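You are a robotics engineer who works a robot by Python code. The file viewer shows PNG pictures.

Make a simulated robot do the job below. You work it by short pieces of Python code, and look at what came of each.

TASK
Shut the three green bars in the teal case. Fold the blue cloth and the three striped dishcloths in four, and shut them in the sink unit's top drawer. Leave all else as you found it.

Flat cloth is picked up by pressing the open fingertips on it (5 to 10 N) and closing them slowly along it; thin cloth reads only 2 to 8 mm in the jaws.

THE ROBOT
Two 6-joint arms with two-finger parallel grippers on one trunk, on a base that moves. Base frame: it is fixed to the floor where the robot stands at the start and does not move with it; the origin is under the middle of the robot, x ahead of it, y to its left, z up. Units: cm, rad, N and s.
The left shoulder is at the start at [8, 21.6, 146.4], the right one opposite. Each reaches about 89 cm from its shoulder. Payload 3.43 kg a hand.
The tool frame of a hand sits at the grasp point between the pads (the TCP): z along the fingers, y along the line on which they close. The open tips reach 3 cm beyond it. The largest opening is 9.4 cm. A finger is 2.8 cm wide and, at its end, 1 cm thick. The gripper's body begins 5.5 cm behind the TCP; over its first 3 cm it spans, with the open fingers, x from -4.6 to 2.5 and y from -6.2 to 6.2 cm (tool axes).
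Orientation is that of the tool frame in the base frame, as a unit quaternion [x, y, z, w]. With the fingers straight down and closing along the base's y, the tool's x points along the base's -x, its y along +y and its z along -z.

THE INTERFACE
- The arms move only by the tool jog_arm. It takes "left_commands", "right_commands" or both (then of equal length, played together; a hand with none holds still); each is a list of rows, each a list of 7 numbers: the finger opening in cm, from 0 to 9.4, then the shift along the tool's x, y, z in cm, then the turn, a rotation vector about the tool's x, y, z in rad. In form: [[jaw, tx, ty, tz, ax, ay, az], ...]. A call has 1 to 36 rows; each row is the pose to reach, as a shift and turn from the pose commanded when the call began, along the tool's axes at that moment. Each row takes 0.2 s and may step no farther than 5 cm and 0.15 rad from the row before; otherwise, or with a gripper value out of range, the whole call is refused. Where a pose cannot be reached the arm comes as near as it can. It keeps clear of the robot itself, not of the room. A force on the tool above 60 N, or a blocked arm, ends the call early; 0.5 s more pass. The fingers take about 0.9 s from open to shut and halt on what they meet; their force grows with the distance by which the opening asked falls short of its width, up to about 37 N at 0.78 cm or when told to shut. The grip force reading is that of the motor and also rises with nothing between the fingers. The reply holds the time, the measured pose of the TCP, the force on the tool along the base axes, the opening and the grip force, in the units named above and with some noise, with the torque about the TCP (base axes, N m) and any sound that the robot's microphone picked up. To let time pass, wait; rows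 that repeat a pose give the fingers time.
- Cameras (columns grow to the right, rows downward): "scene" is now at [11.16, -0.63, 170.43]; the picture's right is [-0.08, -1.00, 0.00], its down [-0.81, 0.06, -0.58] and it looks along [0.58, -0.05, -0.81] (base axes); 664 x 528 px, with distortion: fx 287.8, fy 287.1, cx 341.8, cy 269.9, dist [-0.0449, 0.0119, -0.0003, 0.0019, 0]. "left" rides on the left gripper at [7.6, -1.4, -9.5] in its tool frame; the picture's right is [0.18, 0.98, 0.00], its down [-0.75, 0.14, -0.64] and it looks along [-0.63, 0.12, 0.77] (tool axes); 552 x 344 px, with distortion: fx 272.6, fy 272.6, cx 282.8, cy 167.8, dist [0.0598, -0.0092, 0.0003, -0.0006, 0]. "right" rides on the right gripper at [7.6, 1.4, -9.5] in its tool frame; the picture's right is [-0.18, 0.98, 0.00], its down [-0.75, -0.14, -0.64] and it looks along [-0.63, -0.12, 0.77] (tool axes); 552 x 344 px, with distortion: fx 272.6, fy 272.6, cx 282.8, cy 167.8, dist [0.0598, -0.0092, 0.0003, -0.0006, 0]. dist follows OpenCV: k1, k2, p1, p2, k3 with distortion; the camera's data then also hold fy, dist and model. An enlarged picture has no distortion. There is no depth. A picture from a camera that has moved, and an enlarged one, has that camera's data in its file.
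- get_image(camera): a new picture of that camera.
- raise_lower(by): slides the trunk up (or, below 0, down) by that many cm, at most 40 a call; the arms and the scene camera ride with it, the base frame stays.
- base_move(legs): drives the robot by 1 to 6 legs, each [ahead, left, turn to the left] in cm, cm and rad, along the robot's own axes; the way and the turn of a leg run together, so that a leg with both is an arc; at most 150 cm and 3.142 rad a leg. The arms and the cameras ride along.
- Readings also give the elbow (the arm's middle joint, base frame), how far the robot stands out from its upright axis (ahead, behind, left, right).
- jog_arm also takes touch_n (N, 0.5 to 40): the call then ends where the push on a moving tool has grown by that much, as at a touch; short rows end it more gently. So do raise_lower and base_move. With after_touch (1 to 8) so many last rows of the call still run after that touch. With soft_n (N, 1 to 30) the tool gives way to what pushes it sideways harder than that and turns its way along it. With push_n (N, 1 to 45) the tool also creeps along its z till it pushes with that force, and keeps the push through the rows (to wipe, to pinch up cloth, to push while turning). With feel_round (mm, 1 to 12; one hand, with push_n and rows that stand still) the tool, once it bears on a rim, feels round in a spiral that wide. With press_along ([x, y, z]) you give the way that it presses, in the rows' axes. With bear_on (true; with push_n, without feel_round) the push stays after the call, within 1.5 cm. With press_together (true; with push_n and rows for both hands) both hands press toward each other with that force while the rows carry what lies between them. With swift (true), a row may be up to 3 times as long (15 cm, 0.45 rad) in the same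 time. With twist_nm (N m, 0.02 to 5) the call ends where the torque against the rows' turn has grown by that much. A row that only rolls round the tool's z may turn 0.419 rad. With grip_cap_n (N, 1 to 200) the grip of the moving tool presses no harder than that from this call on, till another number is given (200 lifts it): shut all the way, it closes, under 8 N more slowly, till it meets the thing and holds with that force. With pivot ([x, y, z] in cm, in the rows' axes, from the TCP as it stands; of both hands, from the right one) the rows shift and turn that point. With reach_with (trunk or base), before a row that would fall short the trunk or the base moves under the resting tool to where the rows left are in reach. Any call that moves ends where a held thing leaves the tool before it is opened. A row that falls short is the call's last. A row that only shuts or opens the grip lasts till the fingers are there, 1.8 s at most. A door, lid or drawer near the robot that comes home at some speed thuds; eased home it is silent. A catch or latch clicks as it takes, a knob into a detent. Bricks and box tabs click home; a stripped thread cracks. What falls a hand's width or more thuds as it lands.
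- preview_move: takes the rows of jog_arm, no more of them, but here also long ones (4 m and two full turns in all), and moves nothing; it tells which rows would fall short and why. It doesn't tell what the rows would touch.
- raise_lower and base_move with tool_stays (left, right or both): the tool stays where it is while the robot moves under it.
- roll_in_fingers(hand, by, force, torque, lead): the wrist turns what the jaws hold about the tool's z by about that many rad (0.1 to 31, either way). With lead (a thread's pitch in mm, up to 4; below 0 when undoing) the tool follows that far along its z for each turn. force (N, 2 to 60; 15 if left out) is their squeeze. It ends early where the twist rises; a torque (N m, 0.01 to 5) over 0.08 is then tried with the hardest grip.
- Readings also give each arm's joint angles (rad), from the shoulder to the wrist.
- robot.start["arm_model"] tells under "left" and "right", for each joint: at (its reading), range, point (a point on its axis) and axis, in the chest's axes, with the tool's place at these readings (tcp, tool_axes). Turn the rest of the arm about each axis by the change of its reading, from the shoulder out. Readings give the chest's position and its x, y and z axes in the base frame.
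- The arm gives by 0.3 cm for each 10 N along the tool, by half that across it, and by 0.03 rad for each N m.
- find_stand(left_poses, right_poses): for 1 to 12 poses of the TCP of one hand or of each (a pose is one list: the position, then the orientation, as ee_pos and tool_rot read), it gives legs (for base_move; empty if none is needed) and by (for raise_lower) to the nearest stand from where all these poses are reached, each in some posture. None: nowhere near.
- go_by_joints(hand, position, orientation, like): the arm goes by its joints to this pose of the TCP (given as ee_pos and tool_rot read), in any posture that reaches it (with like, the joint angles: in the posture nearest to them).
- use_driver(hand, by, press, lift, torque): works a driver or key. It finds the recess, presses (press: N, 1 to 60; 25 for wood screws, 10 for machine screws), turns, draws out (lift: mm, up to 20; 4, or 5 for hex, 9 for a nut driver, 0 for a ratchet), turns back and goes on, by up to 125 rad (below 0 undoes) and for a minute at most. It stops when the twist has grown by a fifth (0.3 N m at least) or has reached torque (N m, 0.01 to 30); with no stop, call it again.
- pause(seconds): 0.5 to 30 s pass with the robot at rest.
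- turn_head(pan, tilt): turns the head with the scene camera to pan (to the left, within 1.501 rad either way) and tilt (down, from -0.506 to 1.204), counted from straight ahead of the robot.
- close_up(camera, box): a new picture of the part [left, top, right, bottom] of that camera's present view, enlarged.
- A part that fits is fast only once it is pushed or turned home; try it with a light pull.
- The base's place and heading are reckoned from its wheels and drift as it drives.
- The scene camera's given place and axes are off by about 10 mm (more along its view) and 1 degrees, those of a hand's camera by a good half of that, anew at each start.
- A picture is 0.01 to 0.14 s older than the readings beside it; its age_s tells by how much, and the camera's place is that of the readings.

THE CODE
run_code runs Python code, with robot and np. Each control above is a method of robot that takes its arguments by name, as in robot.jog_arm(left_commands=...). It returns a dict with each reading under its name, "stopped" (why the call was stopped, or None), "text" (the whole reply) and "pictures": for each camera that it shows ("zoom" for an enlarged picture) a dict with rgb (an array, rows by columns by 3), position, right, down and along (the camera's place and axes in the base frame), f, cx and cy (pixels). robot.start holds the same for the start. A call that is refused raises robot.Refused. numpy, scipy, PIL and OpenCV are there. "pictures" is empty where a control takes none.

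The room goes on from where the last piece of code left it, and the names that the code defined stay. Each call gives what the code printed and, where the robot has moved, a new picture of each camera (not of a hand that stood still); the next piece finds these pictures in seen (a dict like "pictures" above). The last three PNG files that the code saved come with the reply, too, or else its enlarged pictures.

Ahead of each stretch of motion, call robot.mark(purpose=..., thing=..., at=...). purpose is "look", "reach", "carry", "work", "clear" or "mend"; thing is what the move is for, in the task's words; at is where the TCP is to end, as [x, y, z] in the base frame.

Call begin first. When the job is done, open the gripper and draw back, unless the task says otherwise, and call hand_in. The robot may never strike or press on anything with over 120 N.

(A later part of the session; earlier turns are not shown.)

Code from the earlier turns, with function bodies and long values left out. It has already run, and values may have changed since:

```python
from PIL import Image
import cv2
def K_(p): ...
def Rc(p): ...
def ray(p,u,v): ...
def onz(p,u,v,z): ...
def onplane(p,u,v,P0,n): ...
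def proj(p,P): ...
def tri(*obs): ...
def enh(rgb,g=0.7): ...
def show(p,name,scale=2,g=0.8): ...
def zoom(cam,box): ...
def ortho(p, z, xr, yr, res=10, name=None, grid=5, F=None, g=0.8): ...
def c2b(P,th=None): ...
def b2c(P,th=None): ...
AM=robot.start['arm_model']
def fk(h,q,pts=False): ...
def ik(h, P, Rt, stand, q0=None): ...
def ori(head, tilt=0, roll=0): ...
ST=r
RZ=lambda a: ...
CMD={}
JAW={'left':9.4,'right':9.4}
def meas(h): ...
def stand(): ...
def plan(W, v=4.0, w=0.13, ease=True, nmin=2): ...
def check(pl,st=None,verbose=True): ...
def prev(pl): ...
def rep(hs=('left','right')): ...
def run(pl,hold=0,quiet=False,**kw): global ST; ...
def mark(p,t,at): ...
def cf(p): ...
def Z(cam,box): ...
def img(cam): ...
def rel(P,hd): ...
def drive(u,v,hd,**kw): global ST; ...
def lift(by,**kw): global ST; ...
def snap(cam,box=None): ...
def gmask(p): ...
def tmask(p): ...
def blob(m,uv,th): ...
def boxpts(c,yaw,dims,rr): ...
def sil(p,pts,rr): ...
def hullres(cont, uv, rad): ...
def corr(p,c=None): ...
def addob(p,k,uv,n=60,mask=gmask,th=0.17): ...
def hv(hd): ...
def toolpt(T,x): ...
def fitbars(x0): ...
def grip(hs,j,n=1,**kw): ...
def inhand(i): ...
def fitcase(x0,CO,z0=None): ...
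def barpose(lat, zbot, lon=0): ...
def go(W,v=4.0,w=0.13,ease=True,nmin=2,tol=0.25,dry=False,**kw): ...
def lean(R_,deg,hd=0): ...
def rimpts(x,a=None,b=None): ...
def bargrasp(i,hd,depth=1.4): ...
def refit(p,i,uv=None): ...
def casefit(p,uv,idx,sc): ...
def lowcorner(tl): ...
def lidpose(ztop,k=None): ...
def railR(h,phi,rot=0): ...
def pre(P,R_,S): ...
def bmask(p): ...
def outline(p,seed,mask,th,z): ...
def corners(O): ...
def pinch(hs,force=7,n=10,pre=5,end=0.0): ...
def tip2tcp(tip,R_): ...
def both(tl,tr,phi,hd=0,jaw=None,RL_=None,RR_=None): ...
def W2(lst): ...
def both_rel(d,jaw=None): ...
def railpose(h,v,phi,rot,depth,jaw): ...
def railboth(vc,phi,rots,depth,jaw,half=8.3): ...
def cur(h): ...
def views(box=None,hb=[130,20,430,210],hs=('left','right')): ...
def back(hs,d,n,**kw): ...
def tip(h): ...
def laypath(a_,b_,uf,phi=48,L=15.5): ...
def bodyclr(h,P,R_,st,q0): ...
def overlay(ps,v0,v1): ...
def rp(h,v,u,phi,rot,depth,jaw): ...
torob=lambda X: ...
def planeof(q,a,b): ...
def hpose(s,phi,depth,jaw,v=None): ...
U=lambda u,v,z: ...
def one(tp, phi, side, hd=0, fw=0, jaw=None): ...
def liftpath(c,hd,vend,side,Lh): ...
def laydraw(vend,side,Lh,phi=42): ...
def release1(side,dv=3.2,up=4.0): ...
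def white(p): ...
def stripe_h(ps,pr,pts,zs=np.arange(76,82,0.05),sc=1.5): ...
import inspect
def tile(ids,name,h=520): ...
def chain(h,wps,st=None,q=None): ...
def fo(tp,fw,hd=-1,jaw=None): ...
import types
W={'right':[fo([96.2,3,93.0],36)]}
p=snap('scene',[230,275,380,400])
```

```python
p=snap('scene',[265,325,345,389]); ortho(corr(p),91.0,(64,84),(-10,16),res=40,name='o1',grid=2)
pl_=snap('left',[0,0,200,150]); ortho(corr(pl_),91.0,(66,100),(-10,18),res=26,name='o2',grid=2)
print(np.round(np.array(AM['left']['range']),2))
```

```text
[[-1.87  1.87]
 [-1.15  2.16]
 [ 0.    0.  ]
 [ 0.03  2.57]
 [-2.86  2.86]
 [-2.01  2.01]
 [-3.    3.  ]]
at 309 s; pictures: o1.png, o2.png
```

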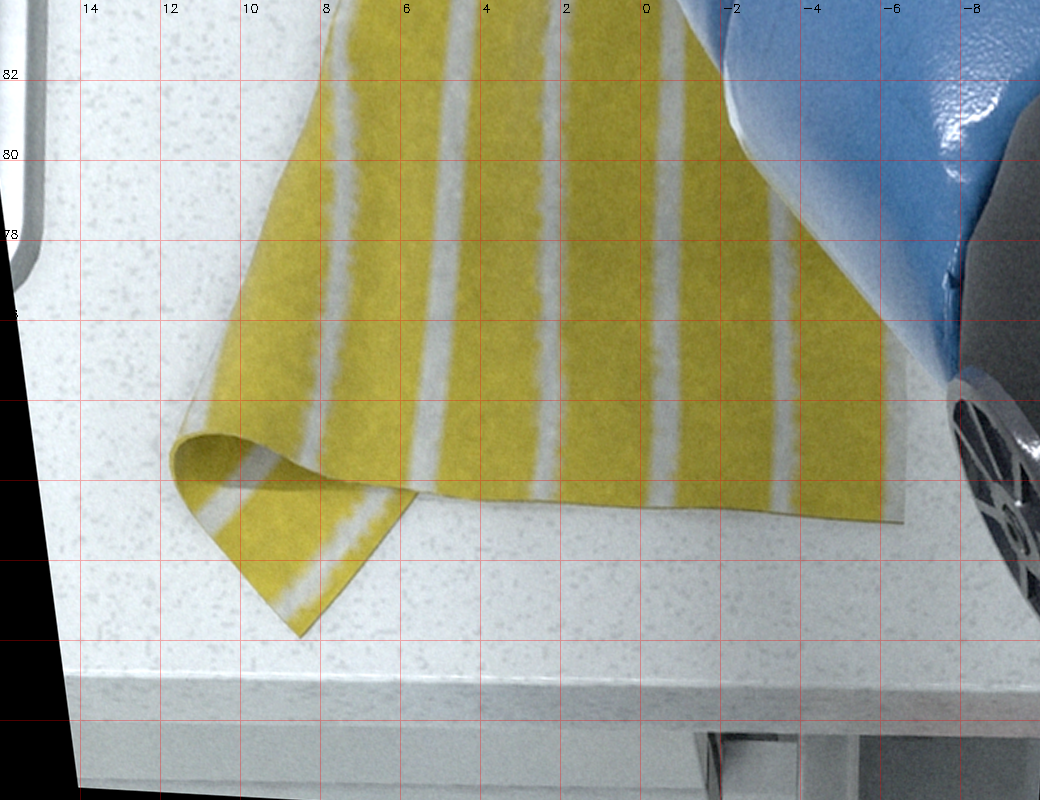

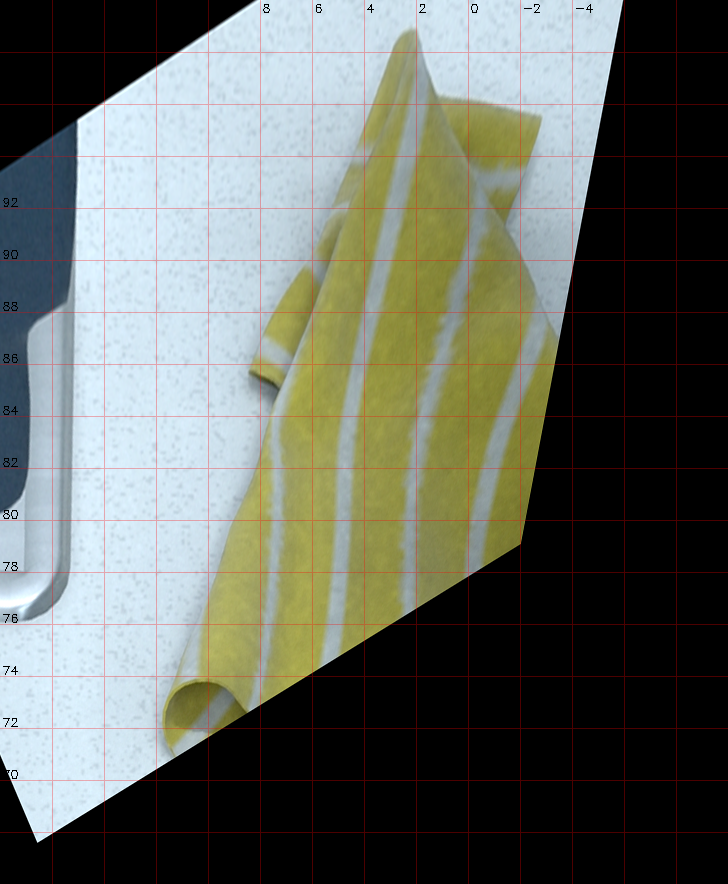

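```python
CL=np.array([70.15,8.5]); CR=np.array([72.45,-5.05])
W={'left':[([67.5,13.5,104],lean(ori(3,0),7,10),4),([CL[0],CL[1],98.5],ori(0,0),3.4)],
   'right':[([82,-3,102.5],lean(ori(22,0),15,0),4),([CR[0],CR[1],98.5],ori(45,0),3.6)]}
go(W,v=3.0,w=0.11,dry=True)
ql=chain('left',[([*CL,94.1],ori(0,0),0)]); qr=chain('right',[([*CR,94.1],ori(45,0),0)],q=np.array([-0.5,0.4,0,1.3,0,-1.7,-0.3,]))
a_,b_=12.7,-8.1
L=[both([u,a_,z],[u,b_,z],ph) for u,z,ph in [(75,110,22),(76,122.5,40),(69,121.5,44),(78,113,42),(88,103,40),(80,99.5,44),(70.8,92.7,48)]]
print('L'); chain('left',[x[0] for x in L],q=ql); print('R'); chain('right',[x[1] for x in L],q=qr);
```

```text
left n 11 err 0.00 row 10 wrist min -1.89 max -1.79 elbow 1.57..2.21 q end [-0.203  0.216  0.     1.57   0.    -1.787  0.141]
right n 11 err 0.00 row 0 wrist min -1.72 max -1.01 elbow 0.68..1.35 q end [-0.443  0.369  0.     1.351  0.    -1.72  -0.281]
left rows 11 ik err 0.00 max dq 0.08 q end [-0.203  0.216  0.     1.57   0.    -1.787  0.141] elbow [ 38.646  12.967 115.808] arm low over counter 118.4 cam low 108.0
right rows 11 ik err 0.00 max dq 0.16 q end [-0.443  0.369  0.     1.351  0.    -1.72  -0.281] elbow [ 44.486 -20.495 117.936] arm low over counter 118.8 cam low 108.0
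every row is in reach
[70.2  8.5 94.1] err 0.00 [-0.2   0.21  0.    1.44  0.   -1.65  0.14]
[72.4 -5.  94.1] err 0.00 [-0.44  0.37  0.    1.21  0.   -1.58 -0.28]
L
[ 73.9  12.7 112.8] err 0.00 [-0.11  0.21  0.    2.   -0.02 -1.83 -1.53]
[ 74.1  12.7 124.8] err 0.00 [-0.12  0.25  0.    2.29 -0.04 -1.85 -1.54]
[ 66.9  12.7 123.7] err 0.00 [-0.14  0.02  0.    2.52 -0.05 -1.78 -1.53]
[ 76.   12.7 115.2] err 0.00 [-0.12  0.1   0.    2.11 -0.04 -1.47 -1.53]
[ 86.1  12.7 105.3] err 0.00 [-0.1   0.29  0.    1.53 -0.03 -1.12 -1.53]
[ 77.9  12.7 101.7] err 0.00 [-0.11  0.02  0.    1.73 -0.04 -0.99 -1.51]
[68.6 12.7 94.7] err 0.00 [-0.13 -0.25  0.    1.75 -0.09 -0.66 -1.45]
R
[ 73.9  -8.1 112.8] err 0.00 [-0.45  0.28  0.    1.91 -0.19 -1.84 -1.14]
[ 74.1  -8.1 124.8] err 0.00 [-0.52  0.32  0.    2.18 -0.38 -1.87 -1.22]
[ 66.9  -8.1 123.7] err 0.00 [-0.67  0.14  0.    2.37 -0.5  -1.85 -1.15]
[ 76.   -8.1 115.2] err 0.00 [-0.5   0.18  0.    2.   -0.37 -1.53 -1.12]
[ 86.1  -8.1 105.3] err 0.00 [-0.38  0.34  0.    1.45 -0.31 -1.16 -1.1 ]
[ 77.9  -8.1 101.7] err 0.00 [-0.48  0.1   0.    1.64 -0.42 -1.09 -0.96]
[68.6 -8.1 94.7] err 0.00 [-0.66 -0.12  0.    1.63 -0.66 -0.93 -0.61]
at 309 s; pictures: scene
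```

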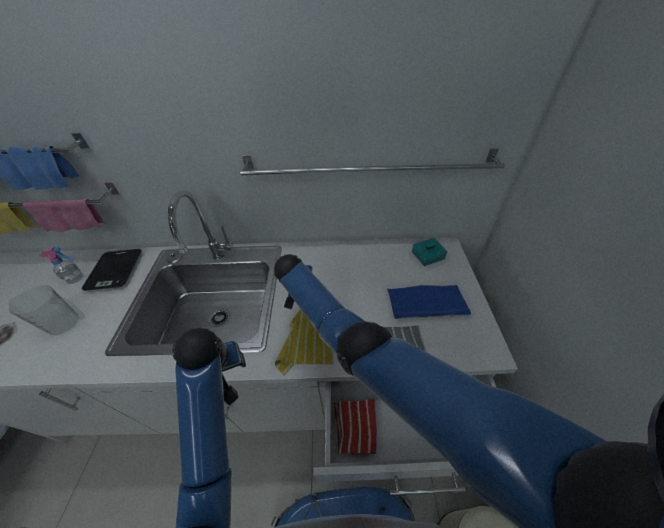

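```python
mark('mend','yellow striped dishcloth',[CL[0],CL[1],94.1])
go(W,v=3.0,w=0.11)
def tipmarks(h,p,zc=91.0,rng=7,res=45,c=None):
    P,R_=cur(h); c=P[:2] if c is None else c
    ur=(c[0]-rng,c[0]+rng); vr=(c[1]-rng,c[1]+rng)
    im=ortho(corr(p),zc,ur,vr,res=res,grid=2).copy(); j=JAW[h]/2
    for s_ in (1,-1):
        pts=[np.r_[c,0]+R_@[x,s_*y,0] for x,y in [(-1.4,j),(1.4,j),(1.4,j+1),(-1.4,j+1)]]
        cv2.polylines(im,[np.array([[(vr[1]-q[1])*res,(ur[1]-q[0])*res] for q in pts],np.int32)],True,(0,255,0),1)
    return im
pl_=snap('left'); pr_=snap('right')
Image.fromarray(np.hstack([tipmarks('left',pl_),tipmarks('right',pr_)])).save('o1.png')
```

```text
left P [70.14   8.455 98.56 ] z [ 0.006  0.002 -1.   ] F [ 1.126 -0.576  1.7  ] open 3.4 grip 0.0 q [-0.204  0.213  0.     1.578 -0.003 -1.785  0.141]
right P [72.452 -5.137 98.58 ] z [ 0.003 -0.003 -1.   ] F [-1.758  1.077 -0.3  ] open 3.52 grip 0.1 q [-0.443  0.367  0.     1.358 -0.003 -1.723 -0.284]
stand [ 20.712  -7.471   0.062 150.39 ] stopped: None t 312.0 []
at 312 s; pictures: scene, right, left, o1.png
```

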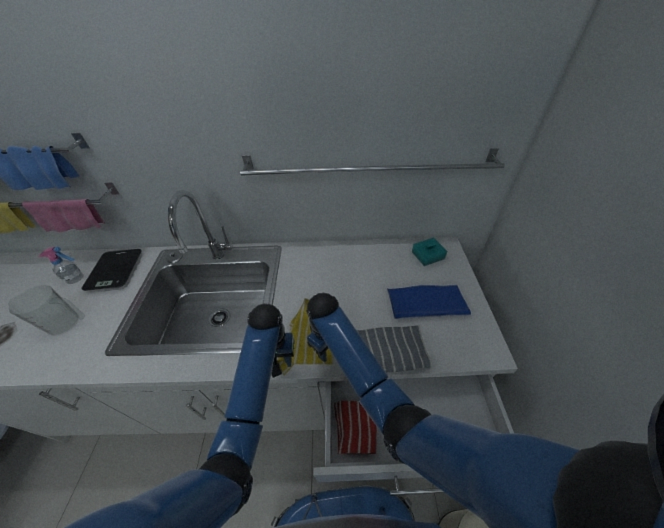

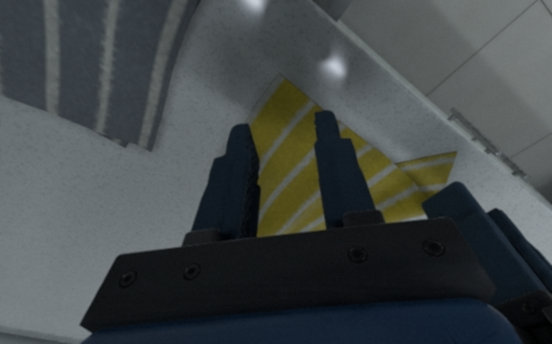

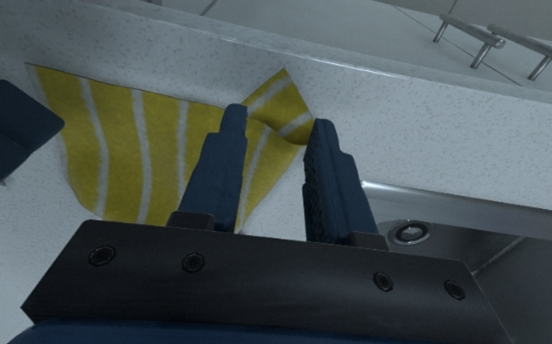

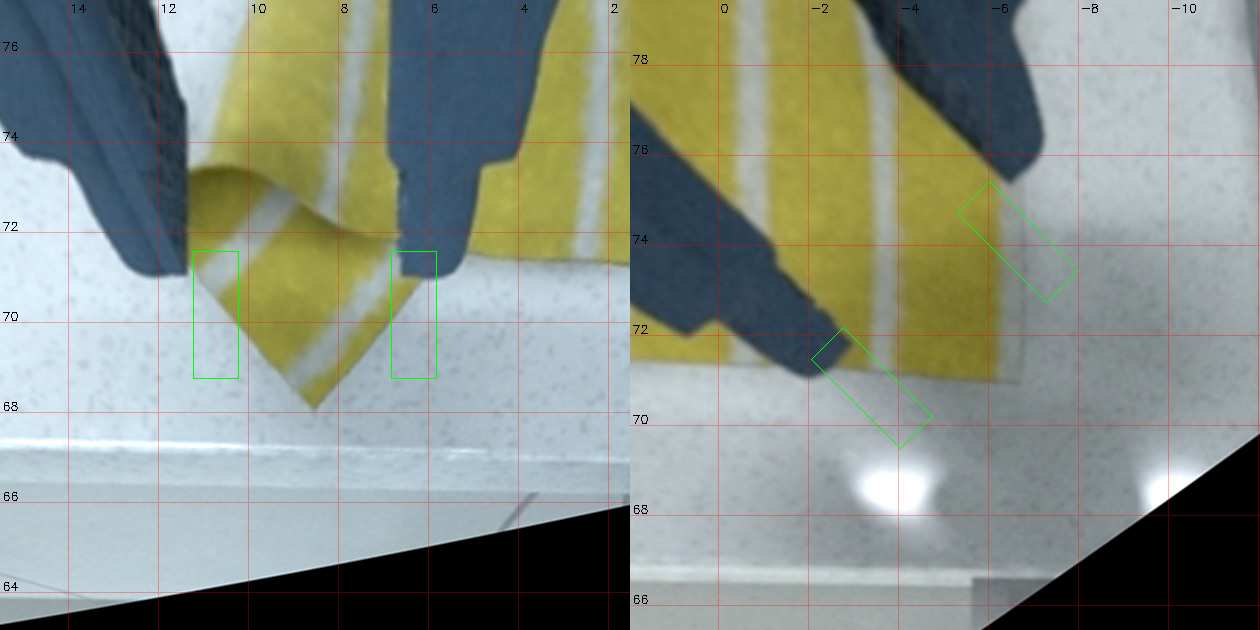

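```python
CL=np.array([70.5,8.55]); CR=np.array([72.9,-4.6])
go({'left':[([*CL,94.45],ori(0,0),3.0)],'right':[([*CR,94.45],ori(45,0),3.6)]},v=1.5)
pinch(['left','right'],force=9,n=3,pre=4)
views([255,300,355,385],None);
```

```text
left P [70.537  8.537 94.55 ] z [-0.004  0.002 -1.   ] F [2.158 0.885 1.   ] open 3.1 grip 0.0 q [-0.201  0.225  0.     1.436 -0.002 -1.665  0.14 ]
right P [72.877 -4.666 94.51 ] z [ 0.003 -0.003 -1.   ] F [-2.014 -0.604  0.8  ] open 3.52 grip 0.0 q [-0.447  0.391  0.     1.194 -0.003 -1.585 -0.279]
stand [ 20.723  -7.462   0.062 150.39 ] stopped: None t 313.2 []
left P [70.504  8.319 94.21 ] z [ 0.01  -0.003 -1.   ] F [ 1.221 -2.613  9.4  ] open 0.25 grip 37.2 q [-0.202  0.223  0.     1.424  0.003 -1.639  0.136]
right P [72.951 -4.515 94.17 ] z [ 0.006  0.002 -1.   ] F [-1.32   2.628  8.3  ] open 0.0 grip 29.0 q [-0.447  0.401  0.     1.164  0.    -1.562 -0.281]
stand [ 20.437  -7.55    0.062 150.4  ] stopped: None t 316.8 []
at 318 s; pictures: scene, right, left, left.png, right.png, a.png
```

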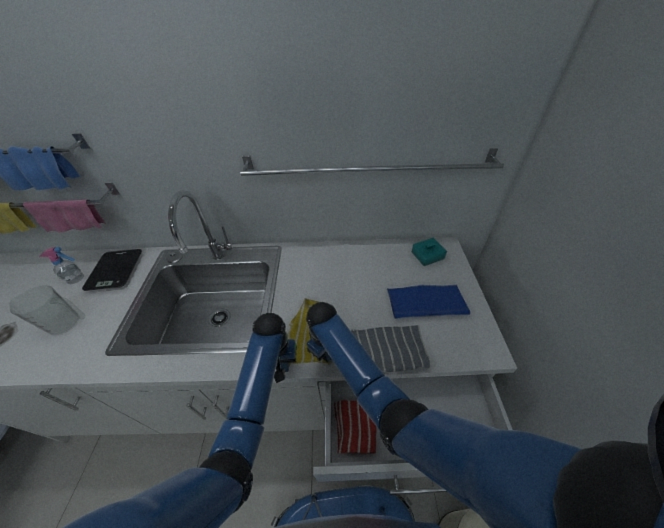

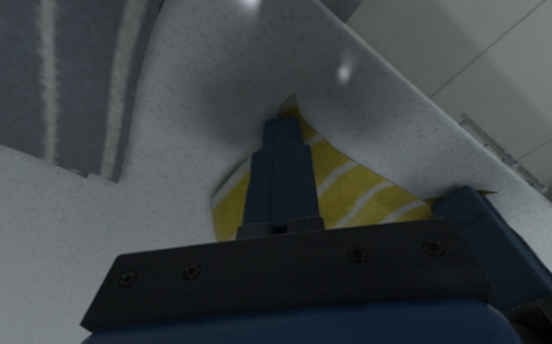

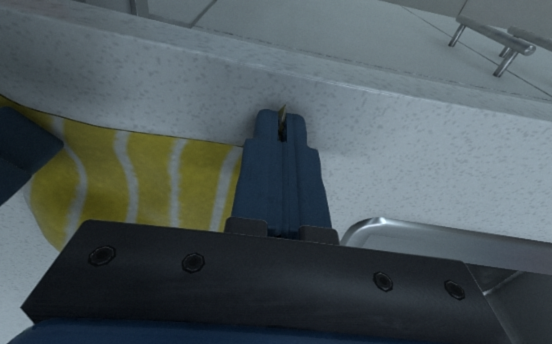

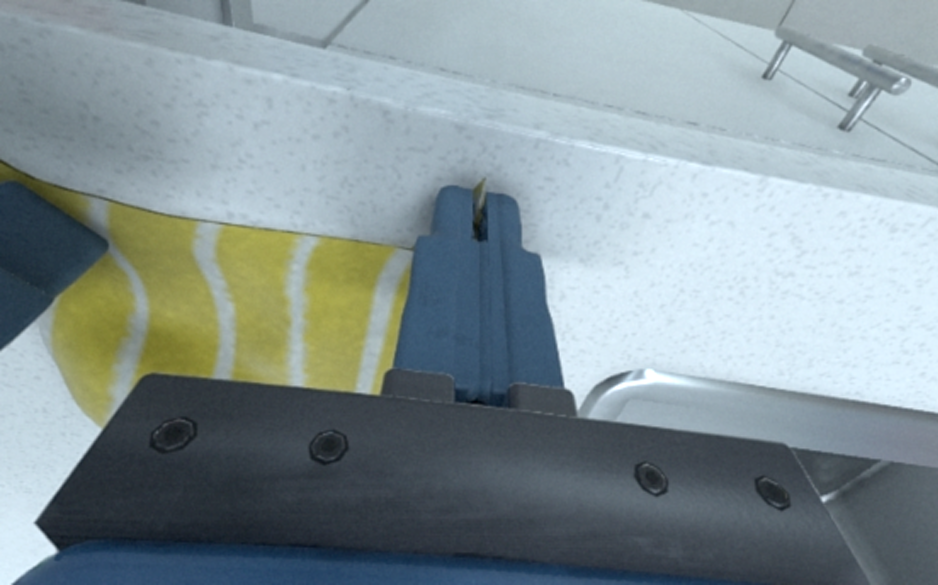

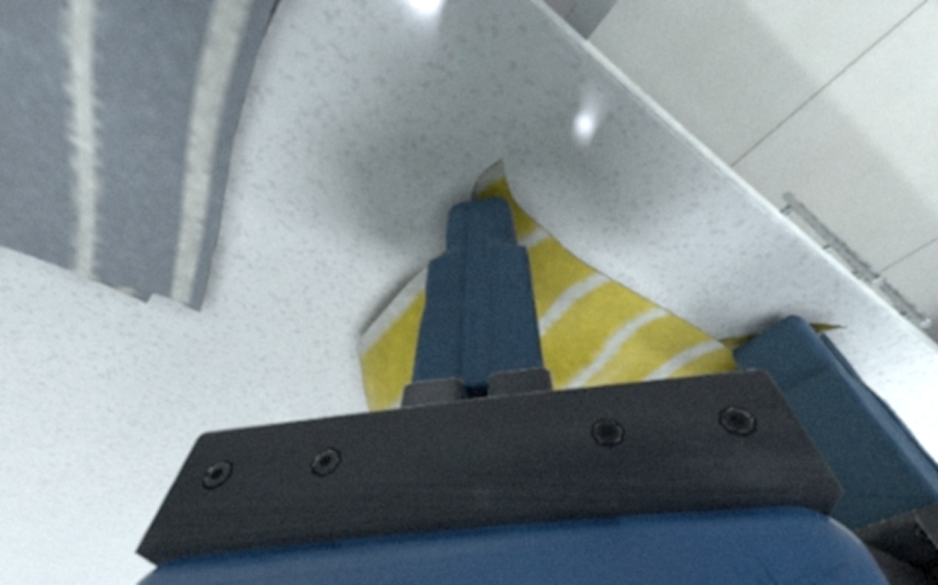

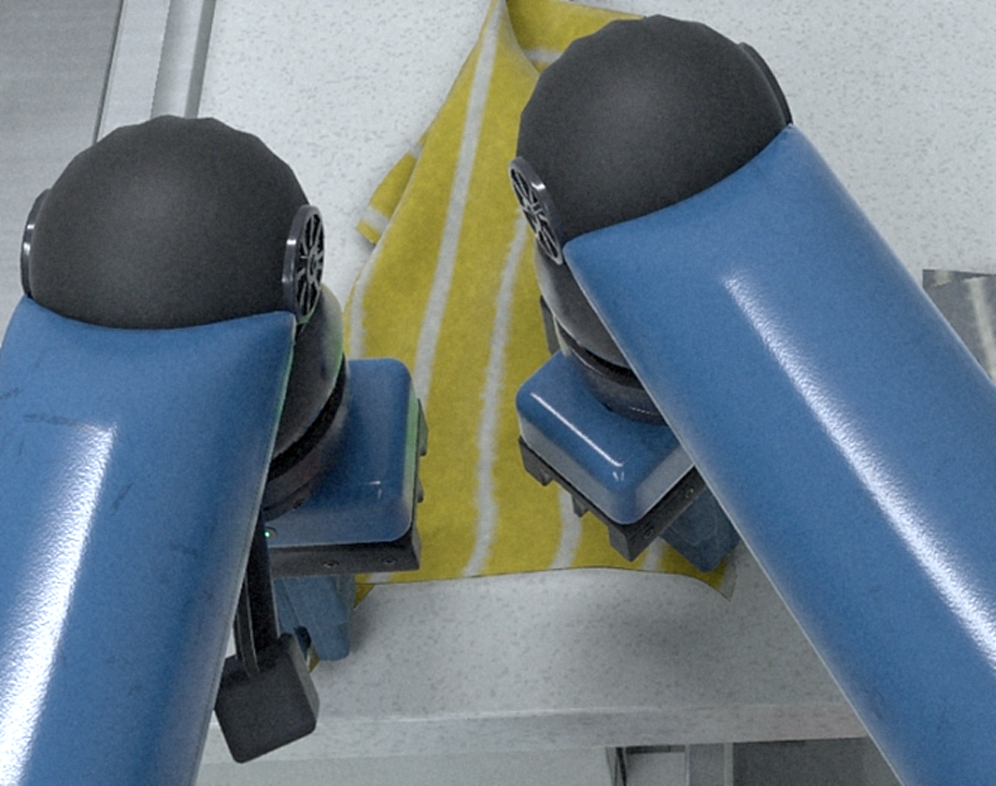

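```python
CMD.clear()
go({'left':[([70.6,8.8,96.5],ori(0,0),0)],'right':[([72.9,-4.7,96.7],ori(45,0),0)]},v=1.5)
views([255,300,355,385],None);
```

```text
left P [70.633  9.038 95.96 ] z [-0.008  0.003 -1.   ] F [ 2.487 -0.277  1.   ] open 0.25 grip 36.7 q [-0.19   0.229  0.     1.477 -0.002 -1.712  0.134]
right P [72.822 -4.829 96.23 ] z [-0.001 -0.004 -1.   ] F [-2.25  -0.163  0.6  ] open 0.0 grip 29.3 q [-0.445  0.384  0.     1.258 -0.003 -1.644 -0.283]
stand [ 20.725  -7.452   0.062 150.39 ] stopped: None t 321.3 []
at 321 s; pictures: scene, right, left, left.png, right.png, a.png
```

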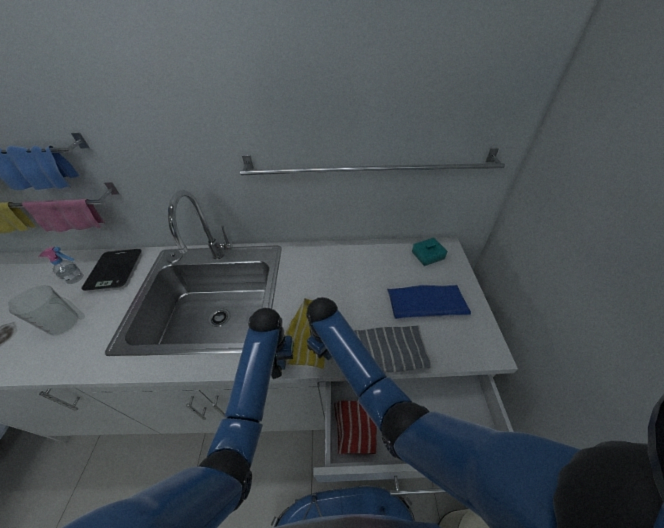

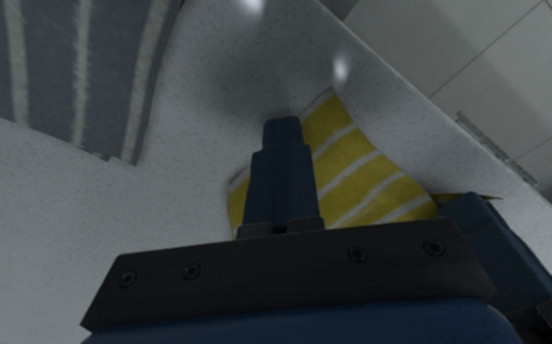

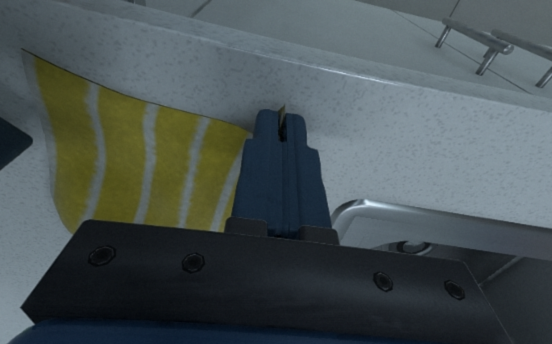

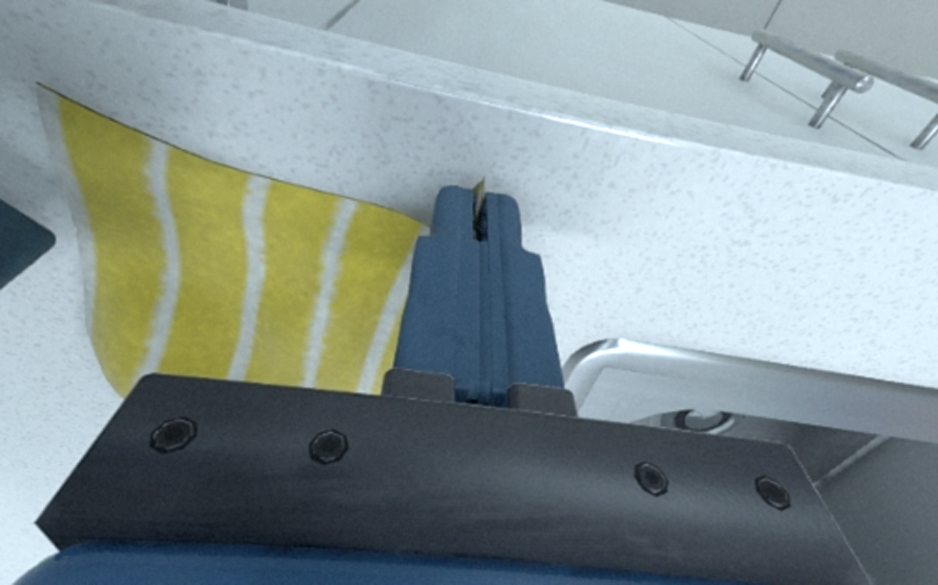

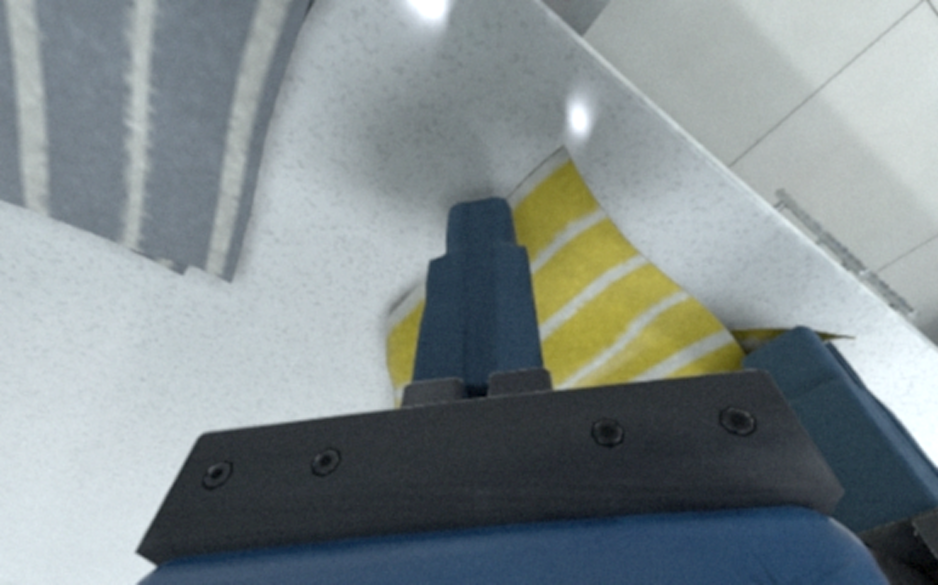

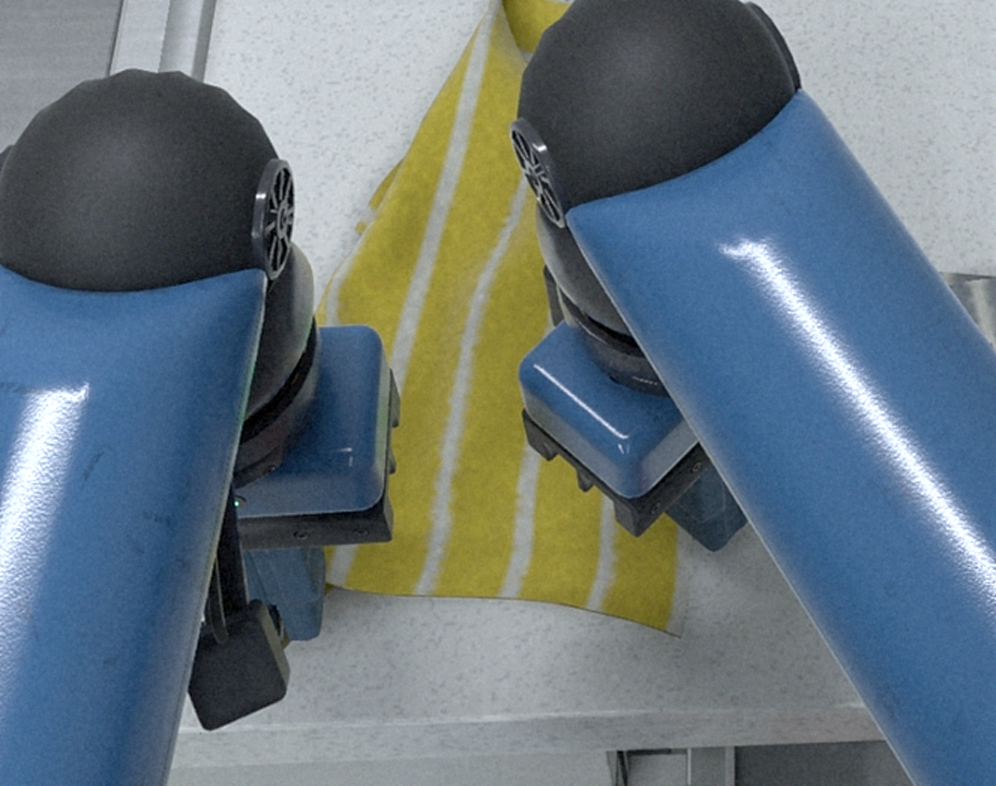

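```python
p=snap('scene',[285,335,345,383]); a=ortho(corr(p),91.0,(66,80),(-10,4),res=45,grid=2)
pr_=snap('right'); b=ortho(corr(pr_),91.0,(66,80),(-10,4),res=45,grid=2)
pl_=snap('left'); c=ortho(corr(pl_),91.0,(66,80),(-10,4),res=45,grid=2)
Image.fromarray(np.hstack([b,c])).save('o1.png'); Image.fromarray(a).save('o2.png')
```

```text
at 321 s; pictures: o1.png, o2.png
```

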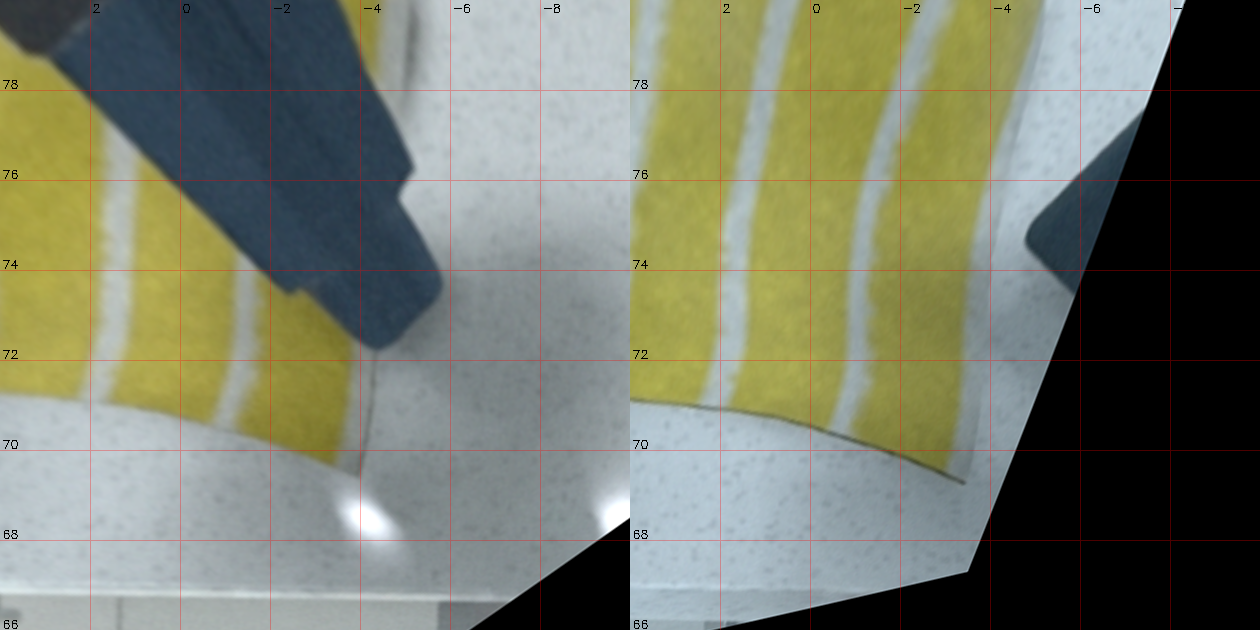

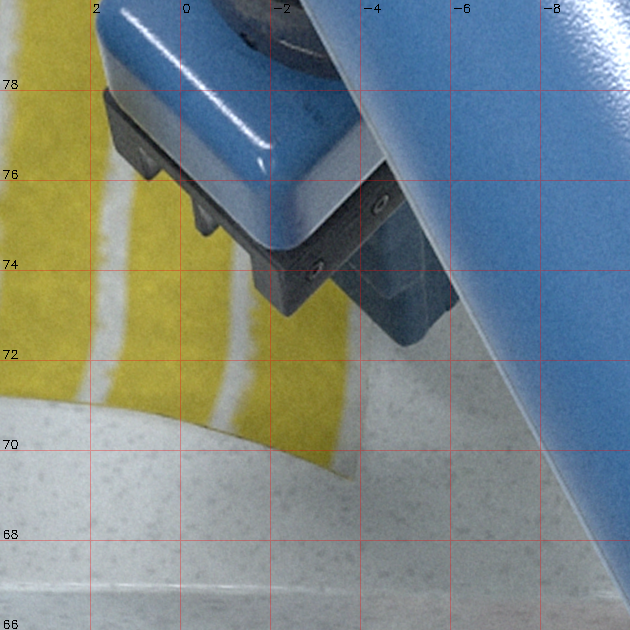

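```python
tl=tip('left'); Rl=lean(ori(-5,0),12,-90)
W={'left':[(tip2tcp(tl,lean(ori(-3,0),8,-90)),lean(ori(-3,0),8,-90),0),(tip2tcp(tl,Rl),Rl,0),(None,None,0)],
   'right':[([72.3,-3.8,97.2],ori(62,0),3.0),([71.7,-2.75,96.2],ori(80,0),4.6),([71.65,-2.7,94.45],ori(80,0),4.6)]}
go(W,v=1.4,w=0.11,dry=True)
go(W,v=1.4,w=0.11)
pr_=snap('right'); show(pr_,'right',1.7); Image.fromarray(tipmarks('right',pr_)).save('o1.png')
```

```text
left n 9 err 0.00 row 4 wrist min -1.71 max -1.69 elbow 1.48..1.49 q end [-0.076  0.213  0.     1.479  0.211 -1.687 -0.048]
right n 9 err 0.00 row 1 wrist min -1.67 max -1.58 elbow 1.19..1.29 q end [-0.493  0.389  0.     1.193  0.    -1.582 -0.842]
left rows 9 ik err 0.00 max dq 0.05 q end [-0.076  0.213  0.     1.479  0.211 -1.687 -0.048] elbow [ 38.635  14.394 115.771] arm low over counter 115.9 cam low 105.0
right rows 9 ik err 0.00 max dq 0.13 q end [-0.493  0.389  0.     1.193  0.    -1.582 -0.842] elbow [ 44.629 -19.438 118.286] arm low over counter 115.0 cam low 104.0
every row is in reach
left P [70.564  9.645 95.87 ] z [-0.004 -0.204 -0.979] F [2.098 0.49  1.1  ] open 0.25 grip 37.1 q [-0.079  0.215  0.     1.478  0.206 -1.691 -0.042]
right P [71.712 -2.688 94.45 ] z [-0.001  0.004 -1.   ] F [-1.476  0.933  0.5  ] open 4.6 grip 0.1 q [-0.49   0.391  0.     1.192  0.003 -1.583 -0.843]
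stand [ 20.723  -7.462   0.062 150.39 ] stopped: None t 324.2 []
at 324 s; pictures: scene, right, left, right.png, o1.png
```

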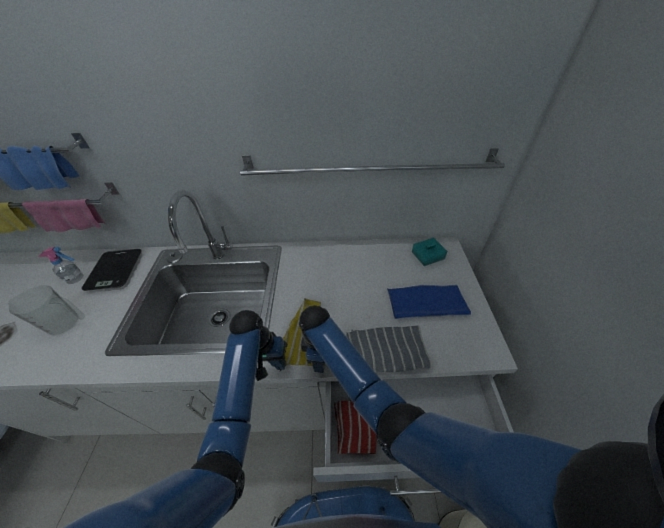

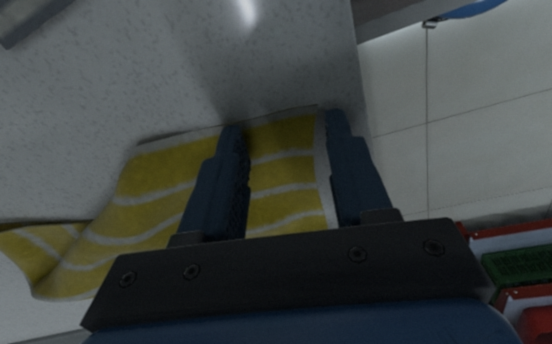

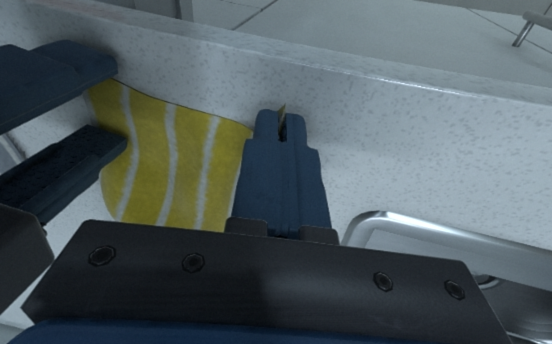

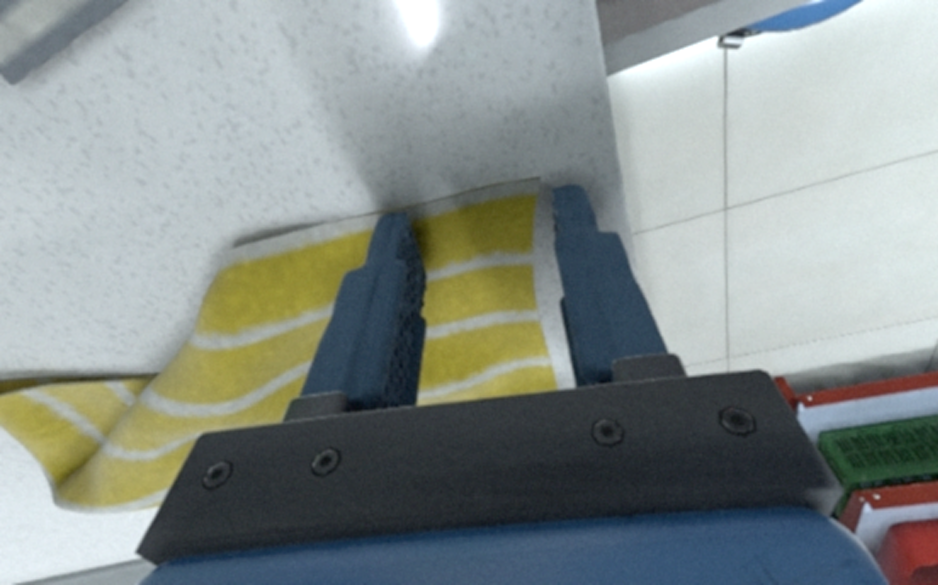

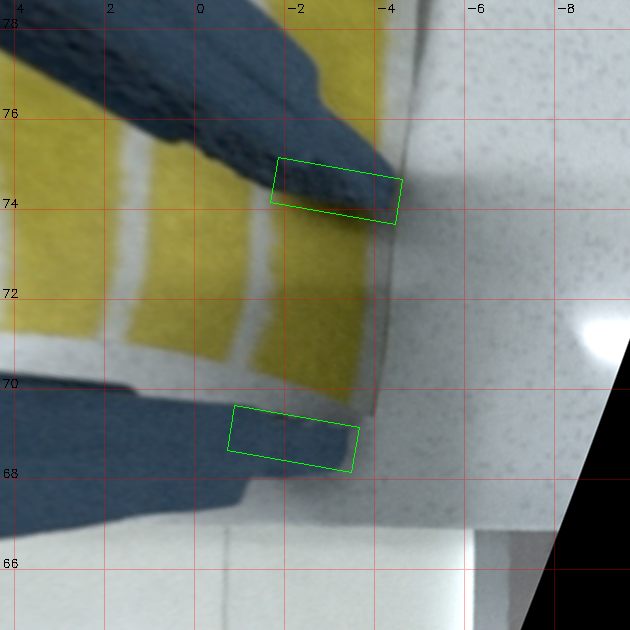

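```python
pinch(['right'],force=9,n=7,pre=4)
pr_=snap('right',[130,20,430,210]); show(pr_,'right',1.7)
pl_=snap('left'); show(pl_,'left',1.7)
```

```text
right P [71.76  -2.635 94.15 ] z [ 0.006 -0.001 -1.   ] F [-2.525  0.688  9.5  ] open 0.81 grip 5.4 q [-0.494  0.394  0.     1.173 -0.003 -1.566 -0.838]
stand [ 20.549  -7.476   0.062 150.4  ] stopped: None t 332.8 []
at 333 s; pictures: scene, right, right.png, left.png
```

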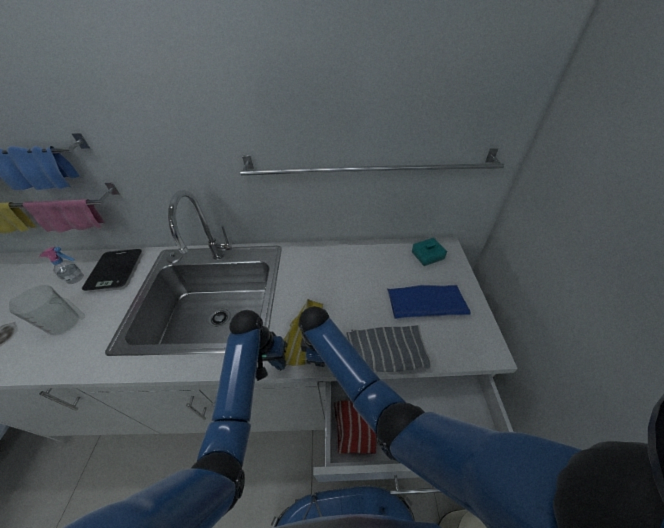

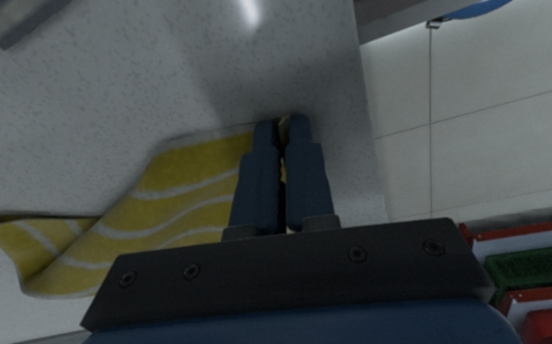

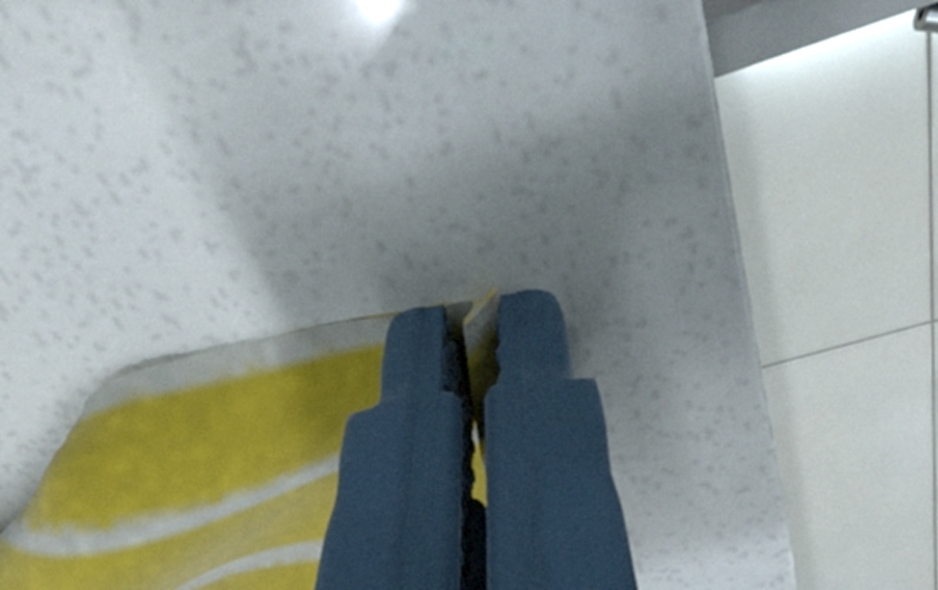

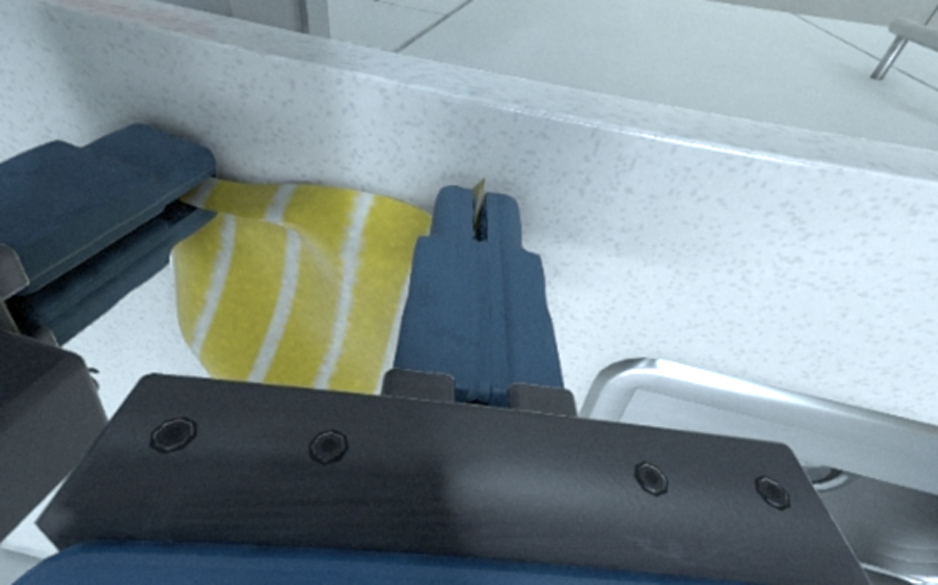

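```python
print(ST['text'])
grip('right',0.0)
print(ST['text'])
```

```text
time_s: 332.8
left_ee_pos: [68.28, 20.12, 95.93]
left_tool_rot: [-0.033, 0.994, -0.102, 0.01]
left_contact_force: [1.8, 1.1, 0.7]
left_mean force: [1.79, 1.01, 0.59]
left_ft_torque: [-0.14, 0.33, 0.0]
left_opening: 0.25
left_finger_force: 37.6
left_joint angles: [-0.079, 0.216, 0.0, 1.475, 0.208, -1.689, -0.042]
left_elbow: [36.1, 20.0, 115.8]
right_ee_pos: [71.34, 8.19, 94.15]
right_tool_rot: [-0.697, 0.717, -0.002, 0.002]
right_contact_force: [-2.6, 0.3, 9.5]
right_mean force: [-2.36, 0.07, 8.63]
right_ft_torque: [-0.01, -0.54, 0.0]
right_opening: 0.81
right_finger_force: 5.4
right_joint angles: [-0.494, 0.394, 0.0, 1.173, -0.003, -1.566, -0.838]
right_elbow: [47.2, -12.4, 118.4]
right joints allow a turn about the tool's z of: [3.84, -2.094]
trunk travel left (down, up): [-83.6, 0.4]
robot x, y, heading: [21.65, -4.07, 0.215]
stands out: [56.0, 38.0, 36.0, 35.0]
chest position: [21.44, -4.3, 150.4]
chest axes: [[0.9775, 0.2111, 0.001], [-0.2111, 0.9775, 0.0], [-0.001, -0.0002, 1.0]]
head pan, tilt: [-0.12, 0.82]
right P [71.77  -2.636 94.15 ] z [ 0.006 -0.001 -1.   ] F [-3.376  0.413  9.8  ] open 0.81 grip 4.8 q [-0.494  0.394  0.     1.175 -0.003 -1.566 -0.838]
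stand [ 20.58   -7.471   0.062 150.4  ] stopped: None t 333.1 []
time_s: 333.1
left_ee_pos: [68.3, 20.13, 95.92]
left_tool_rot: [-0.033, 0.994, -0.102, 0.01]
left_contact_force: [1.9, 1.1, 0.7]
left_mean force: [1.85, 1.03, 0.67]
left_ft_torque: [-0.13, 0.35, -0.01]
left_opening: 0.25
left_finger_force: 37.3
left_joint angles: [-0.079, 0.216, 0.0, 1.475, 0.208, -1.689, -0.042]
left_elbow: [36.1, 20.0, 115.8]
right_ee_pos: [71.35, 8.19, 94.15]
right_tool_rot: [-0.697, 0.717, -0.002, 0.002]
right_contact_force: [-3.4, -0.1, 9.8]
right_mean force: [-3.25, -0.09, 9.9]
right_ft_torque: [-0.01, -0.53, -0.01]
right_opening: 0.81
right_finger_force: 4.8
right_joint angles: [-0.494, 0.394, 0.0, 1.175, -0.003, -1.566, -0.838]
right_elbow: [47.2, -12.4, 118.4]
right joints allow a turn about the tool's z of: [3.84, -2.094]
trunk travel left (down, up): [-83.6, 0.4]
robot x, y, heading: [21.65, -4.07, 0.215]
stands out: [56.0, 38.0, 36.0, 35.0]
chest position: [21.47, -4.29, 150.4]
chest axes: [[0.9775, 0.2111, 0.0008], [-0.2111, 0.9775, 0.0], [-0.0008, -0.0002, 1.0]]
head pan, tilt: [-0.12, 0.82]
at 333 s; pictures: scene
```

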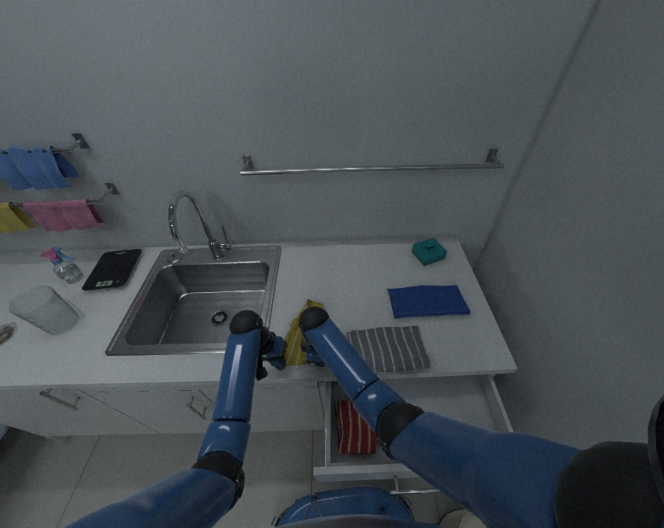

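```python
grip('right',0.0,n=2,grip_cap_n=35)
```

```text
right P [71.77  -2.636 94.15 ] z [ 0.007 -0.003 -1.   ] F [-3.277  0.398  9.7  ] open 0.81 grip 5.1 q [-0.494  0.394  0.     1.175 -0.003 -1.566 -0.838]
stand [ 20.57   -7.469   0.062 150.39 ] stopped: None t 333.6 []
at 334 s; pictures: scene
```

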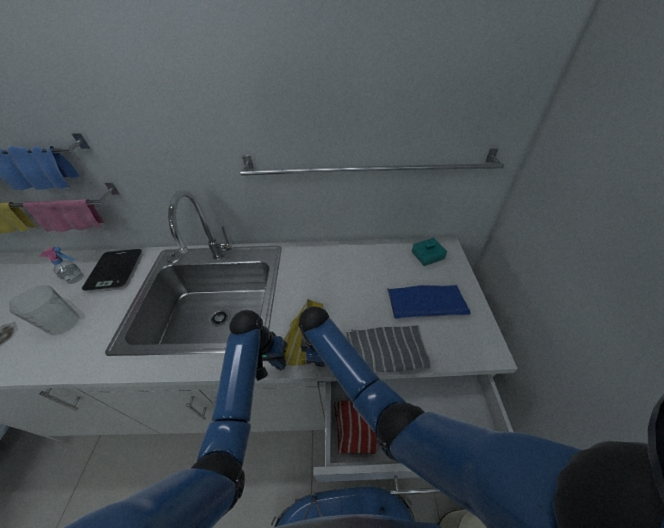

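```python
ST=robot.jog_arm(right_commands=[[1.4,0,0,0,0,0,0],[0,0,0,0,0,0,0]],grip_cap_n=200); JAW['right']=0.0; CMD.pop('right',None); rep(['right'])
pr_=snap('right',[130,20,430,210]); show(pr_,'right',1.7)
```

```text
right P [71.816 -2.603 94.18 ] z [ 0.011 -0.002 -1.   ] F [-2.585  0.292  0.6  ] open 0.25 grip 37.4 q [-0.496  0.391  0.     1.182 -0.007 -1.567 -0.834]
stand [ 20.713  -7.461   0.062 150.39 ] stopped: None t 336.1 []
at 336 s; pictures: scene, right, right.png
```

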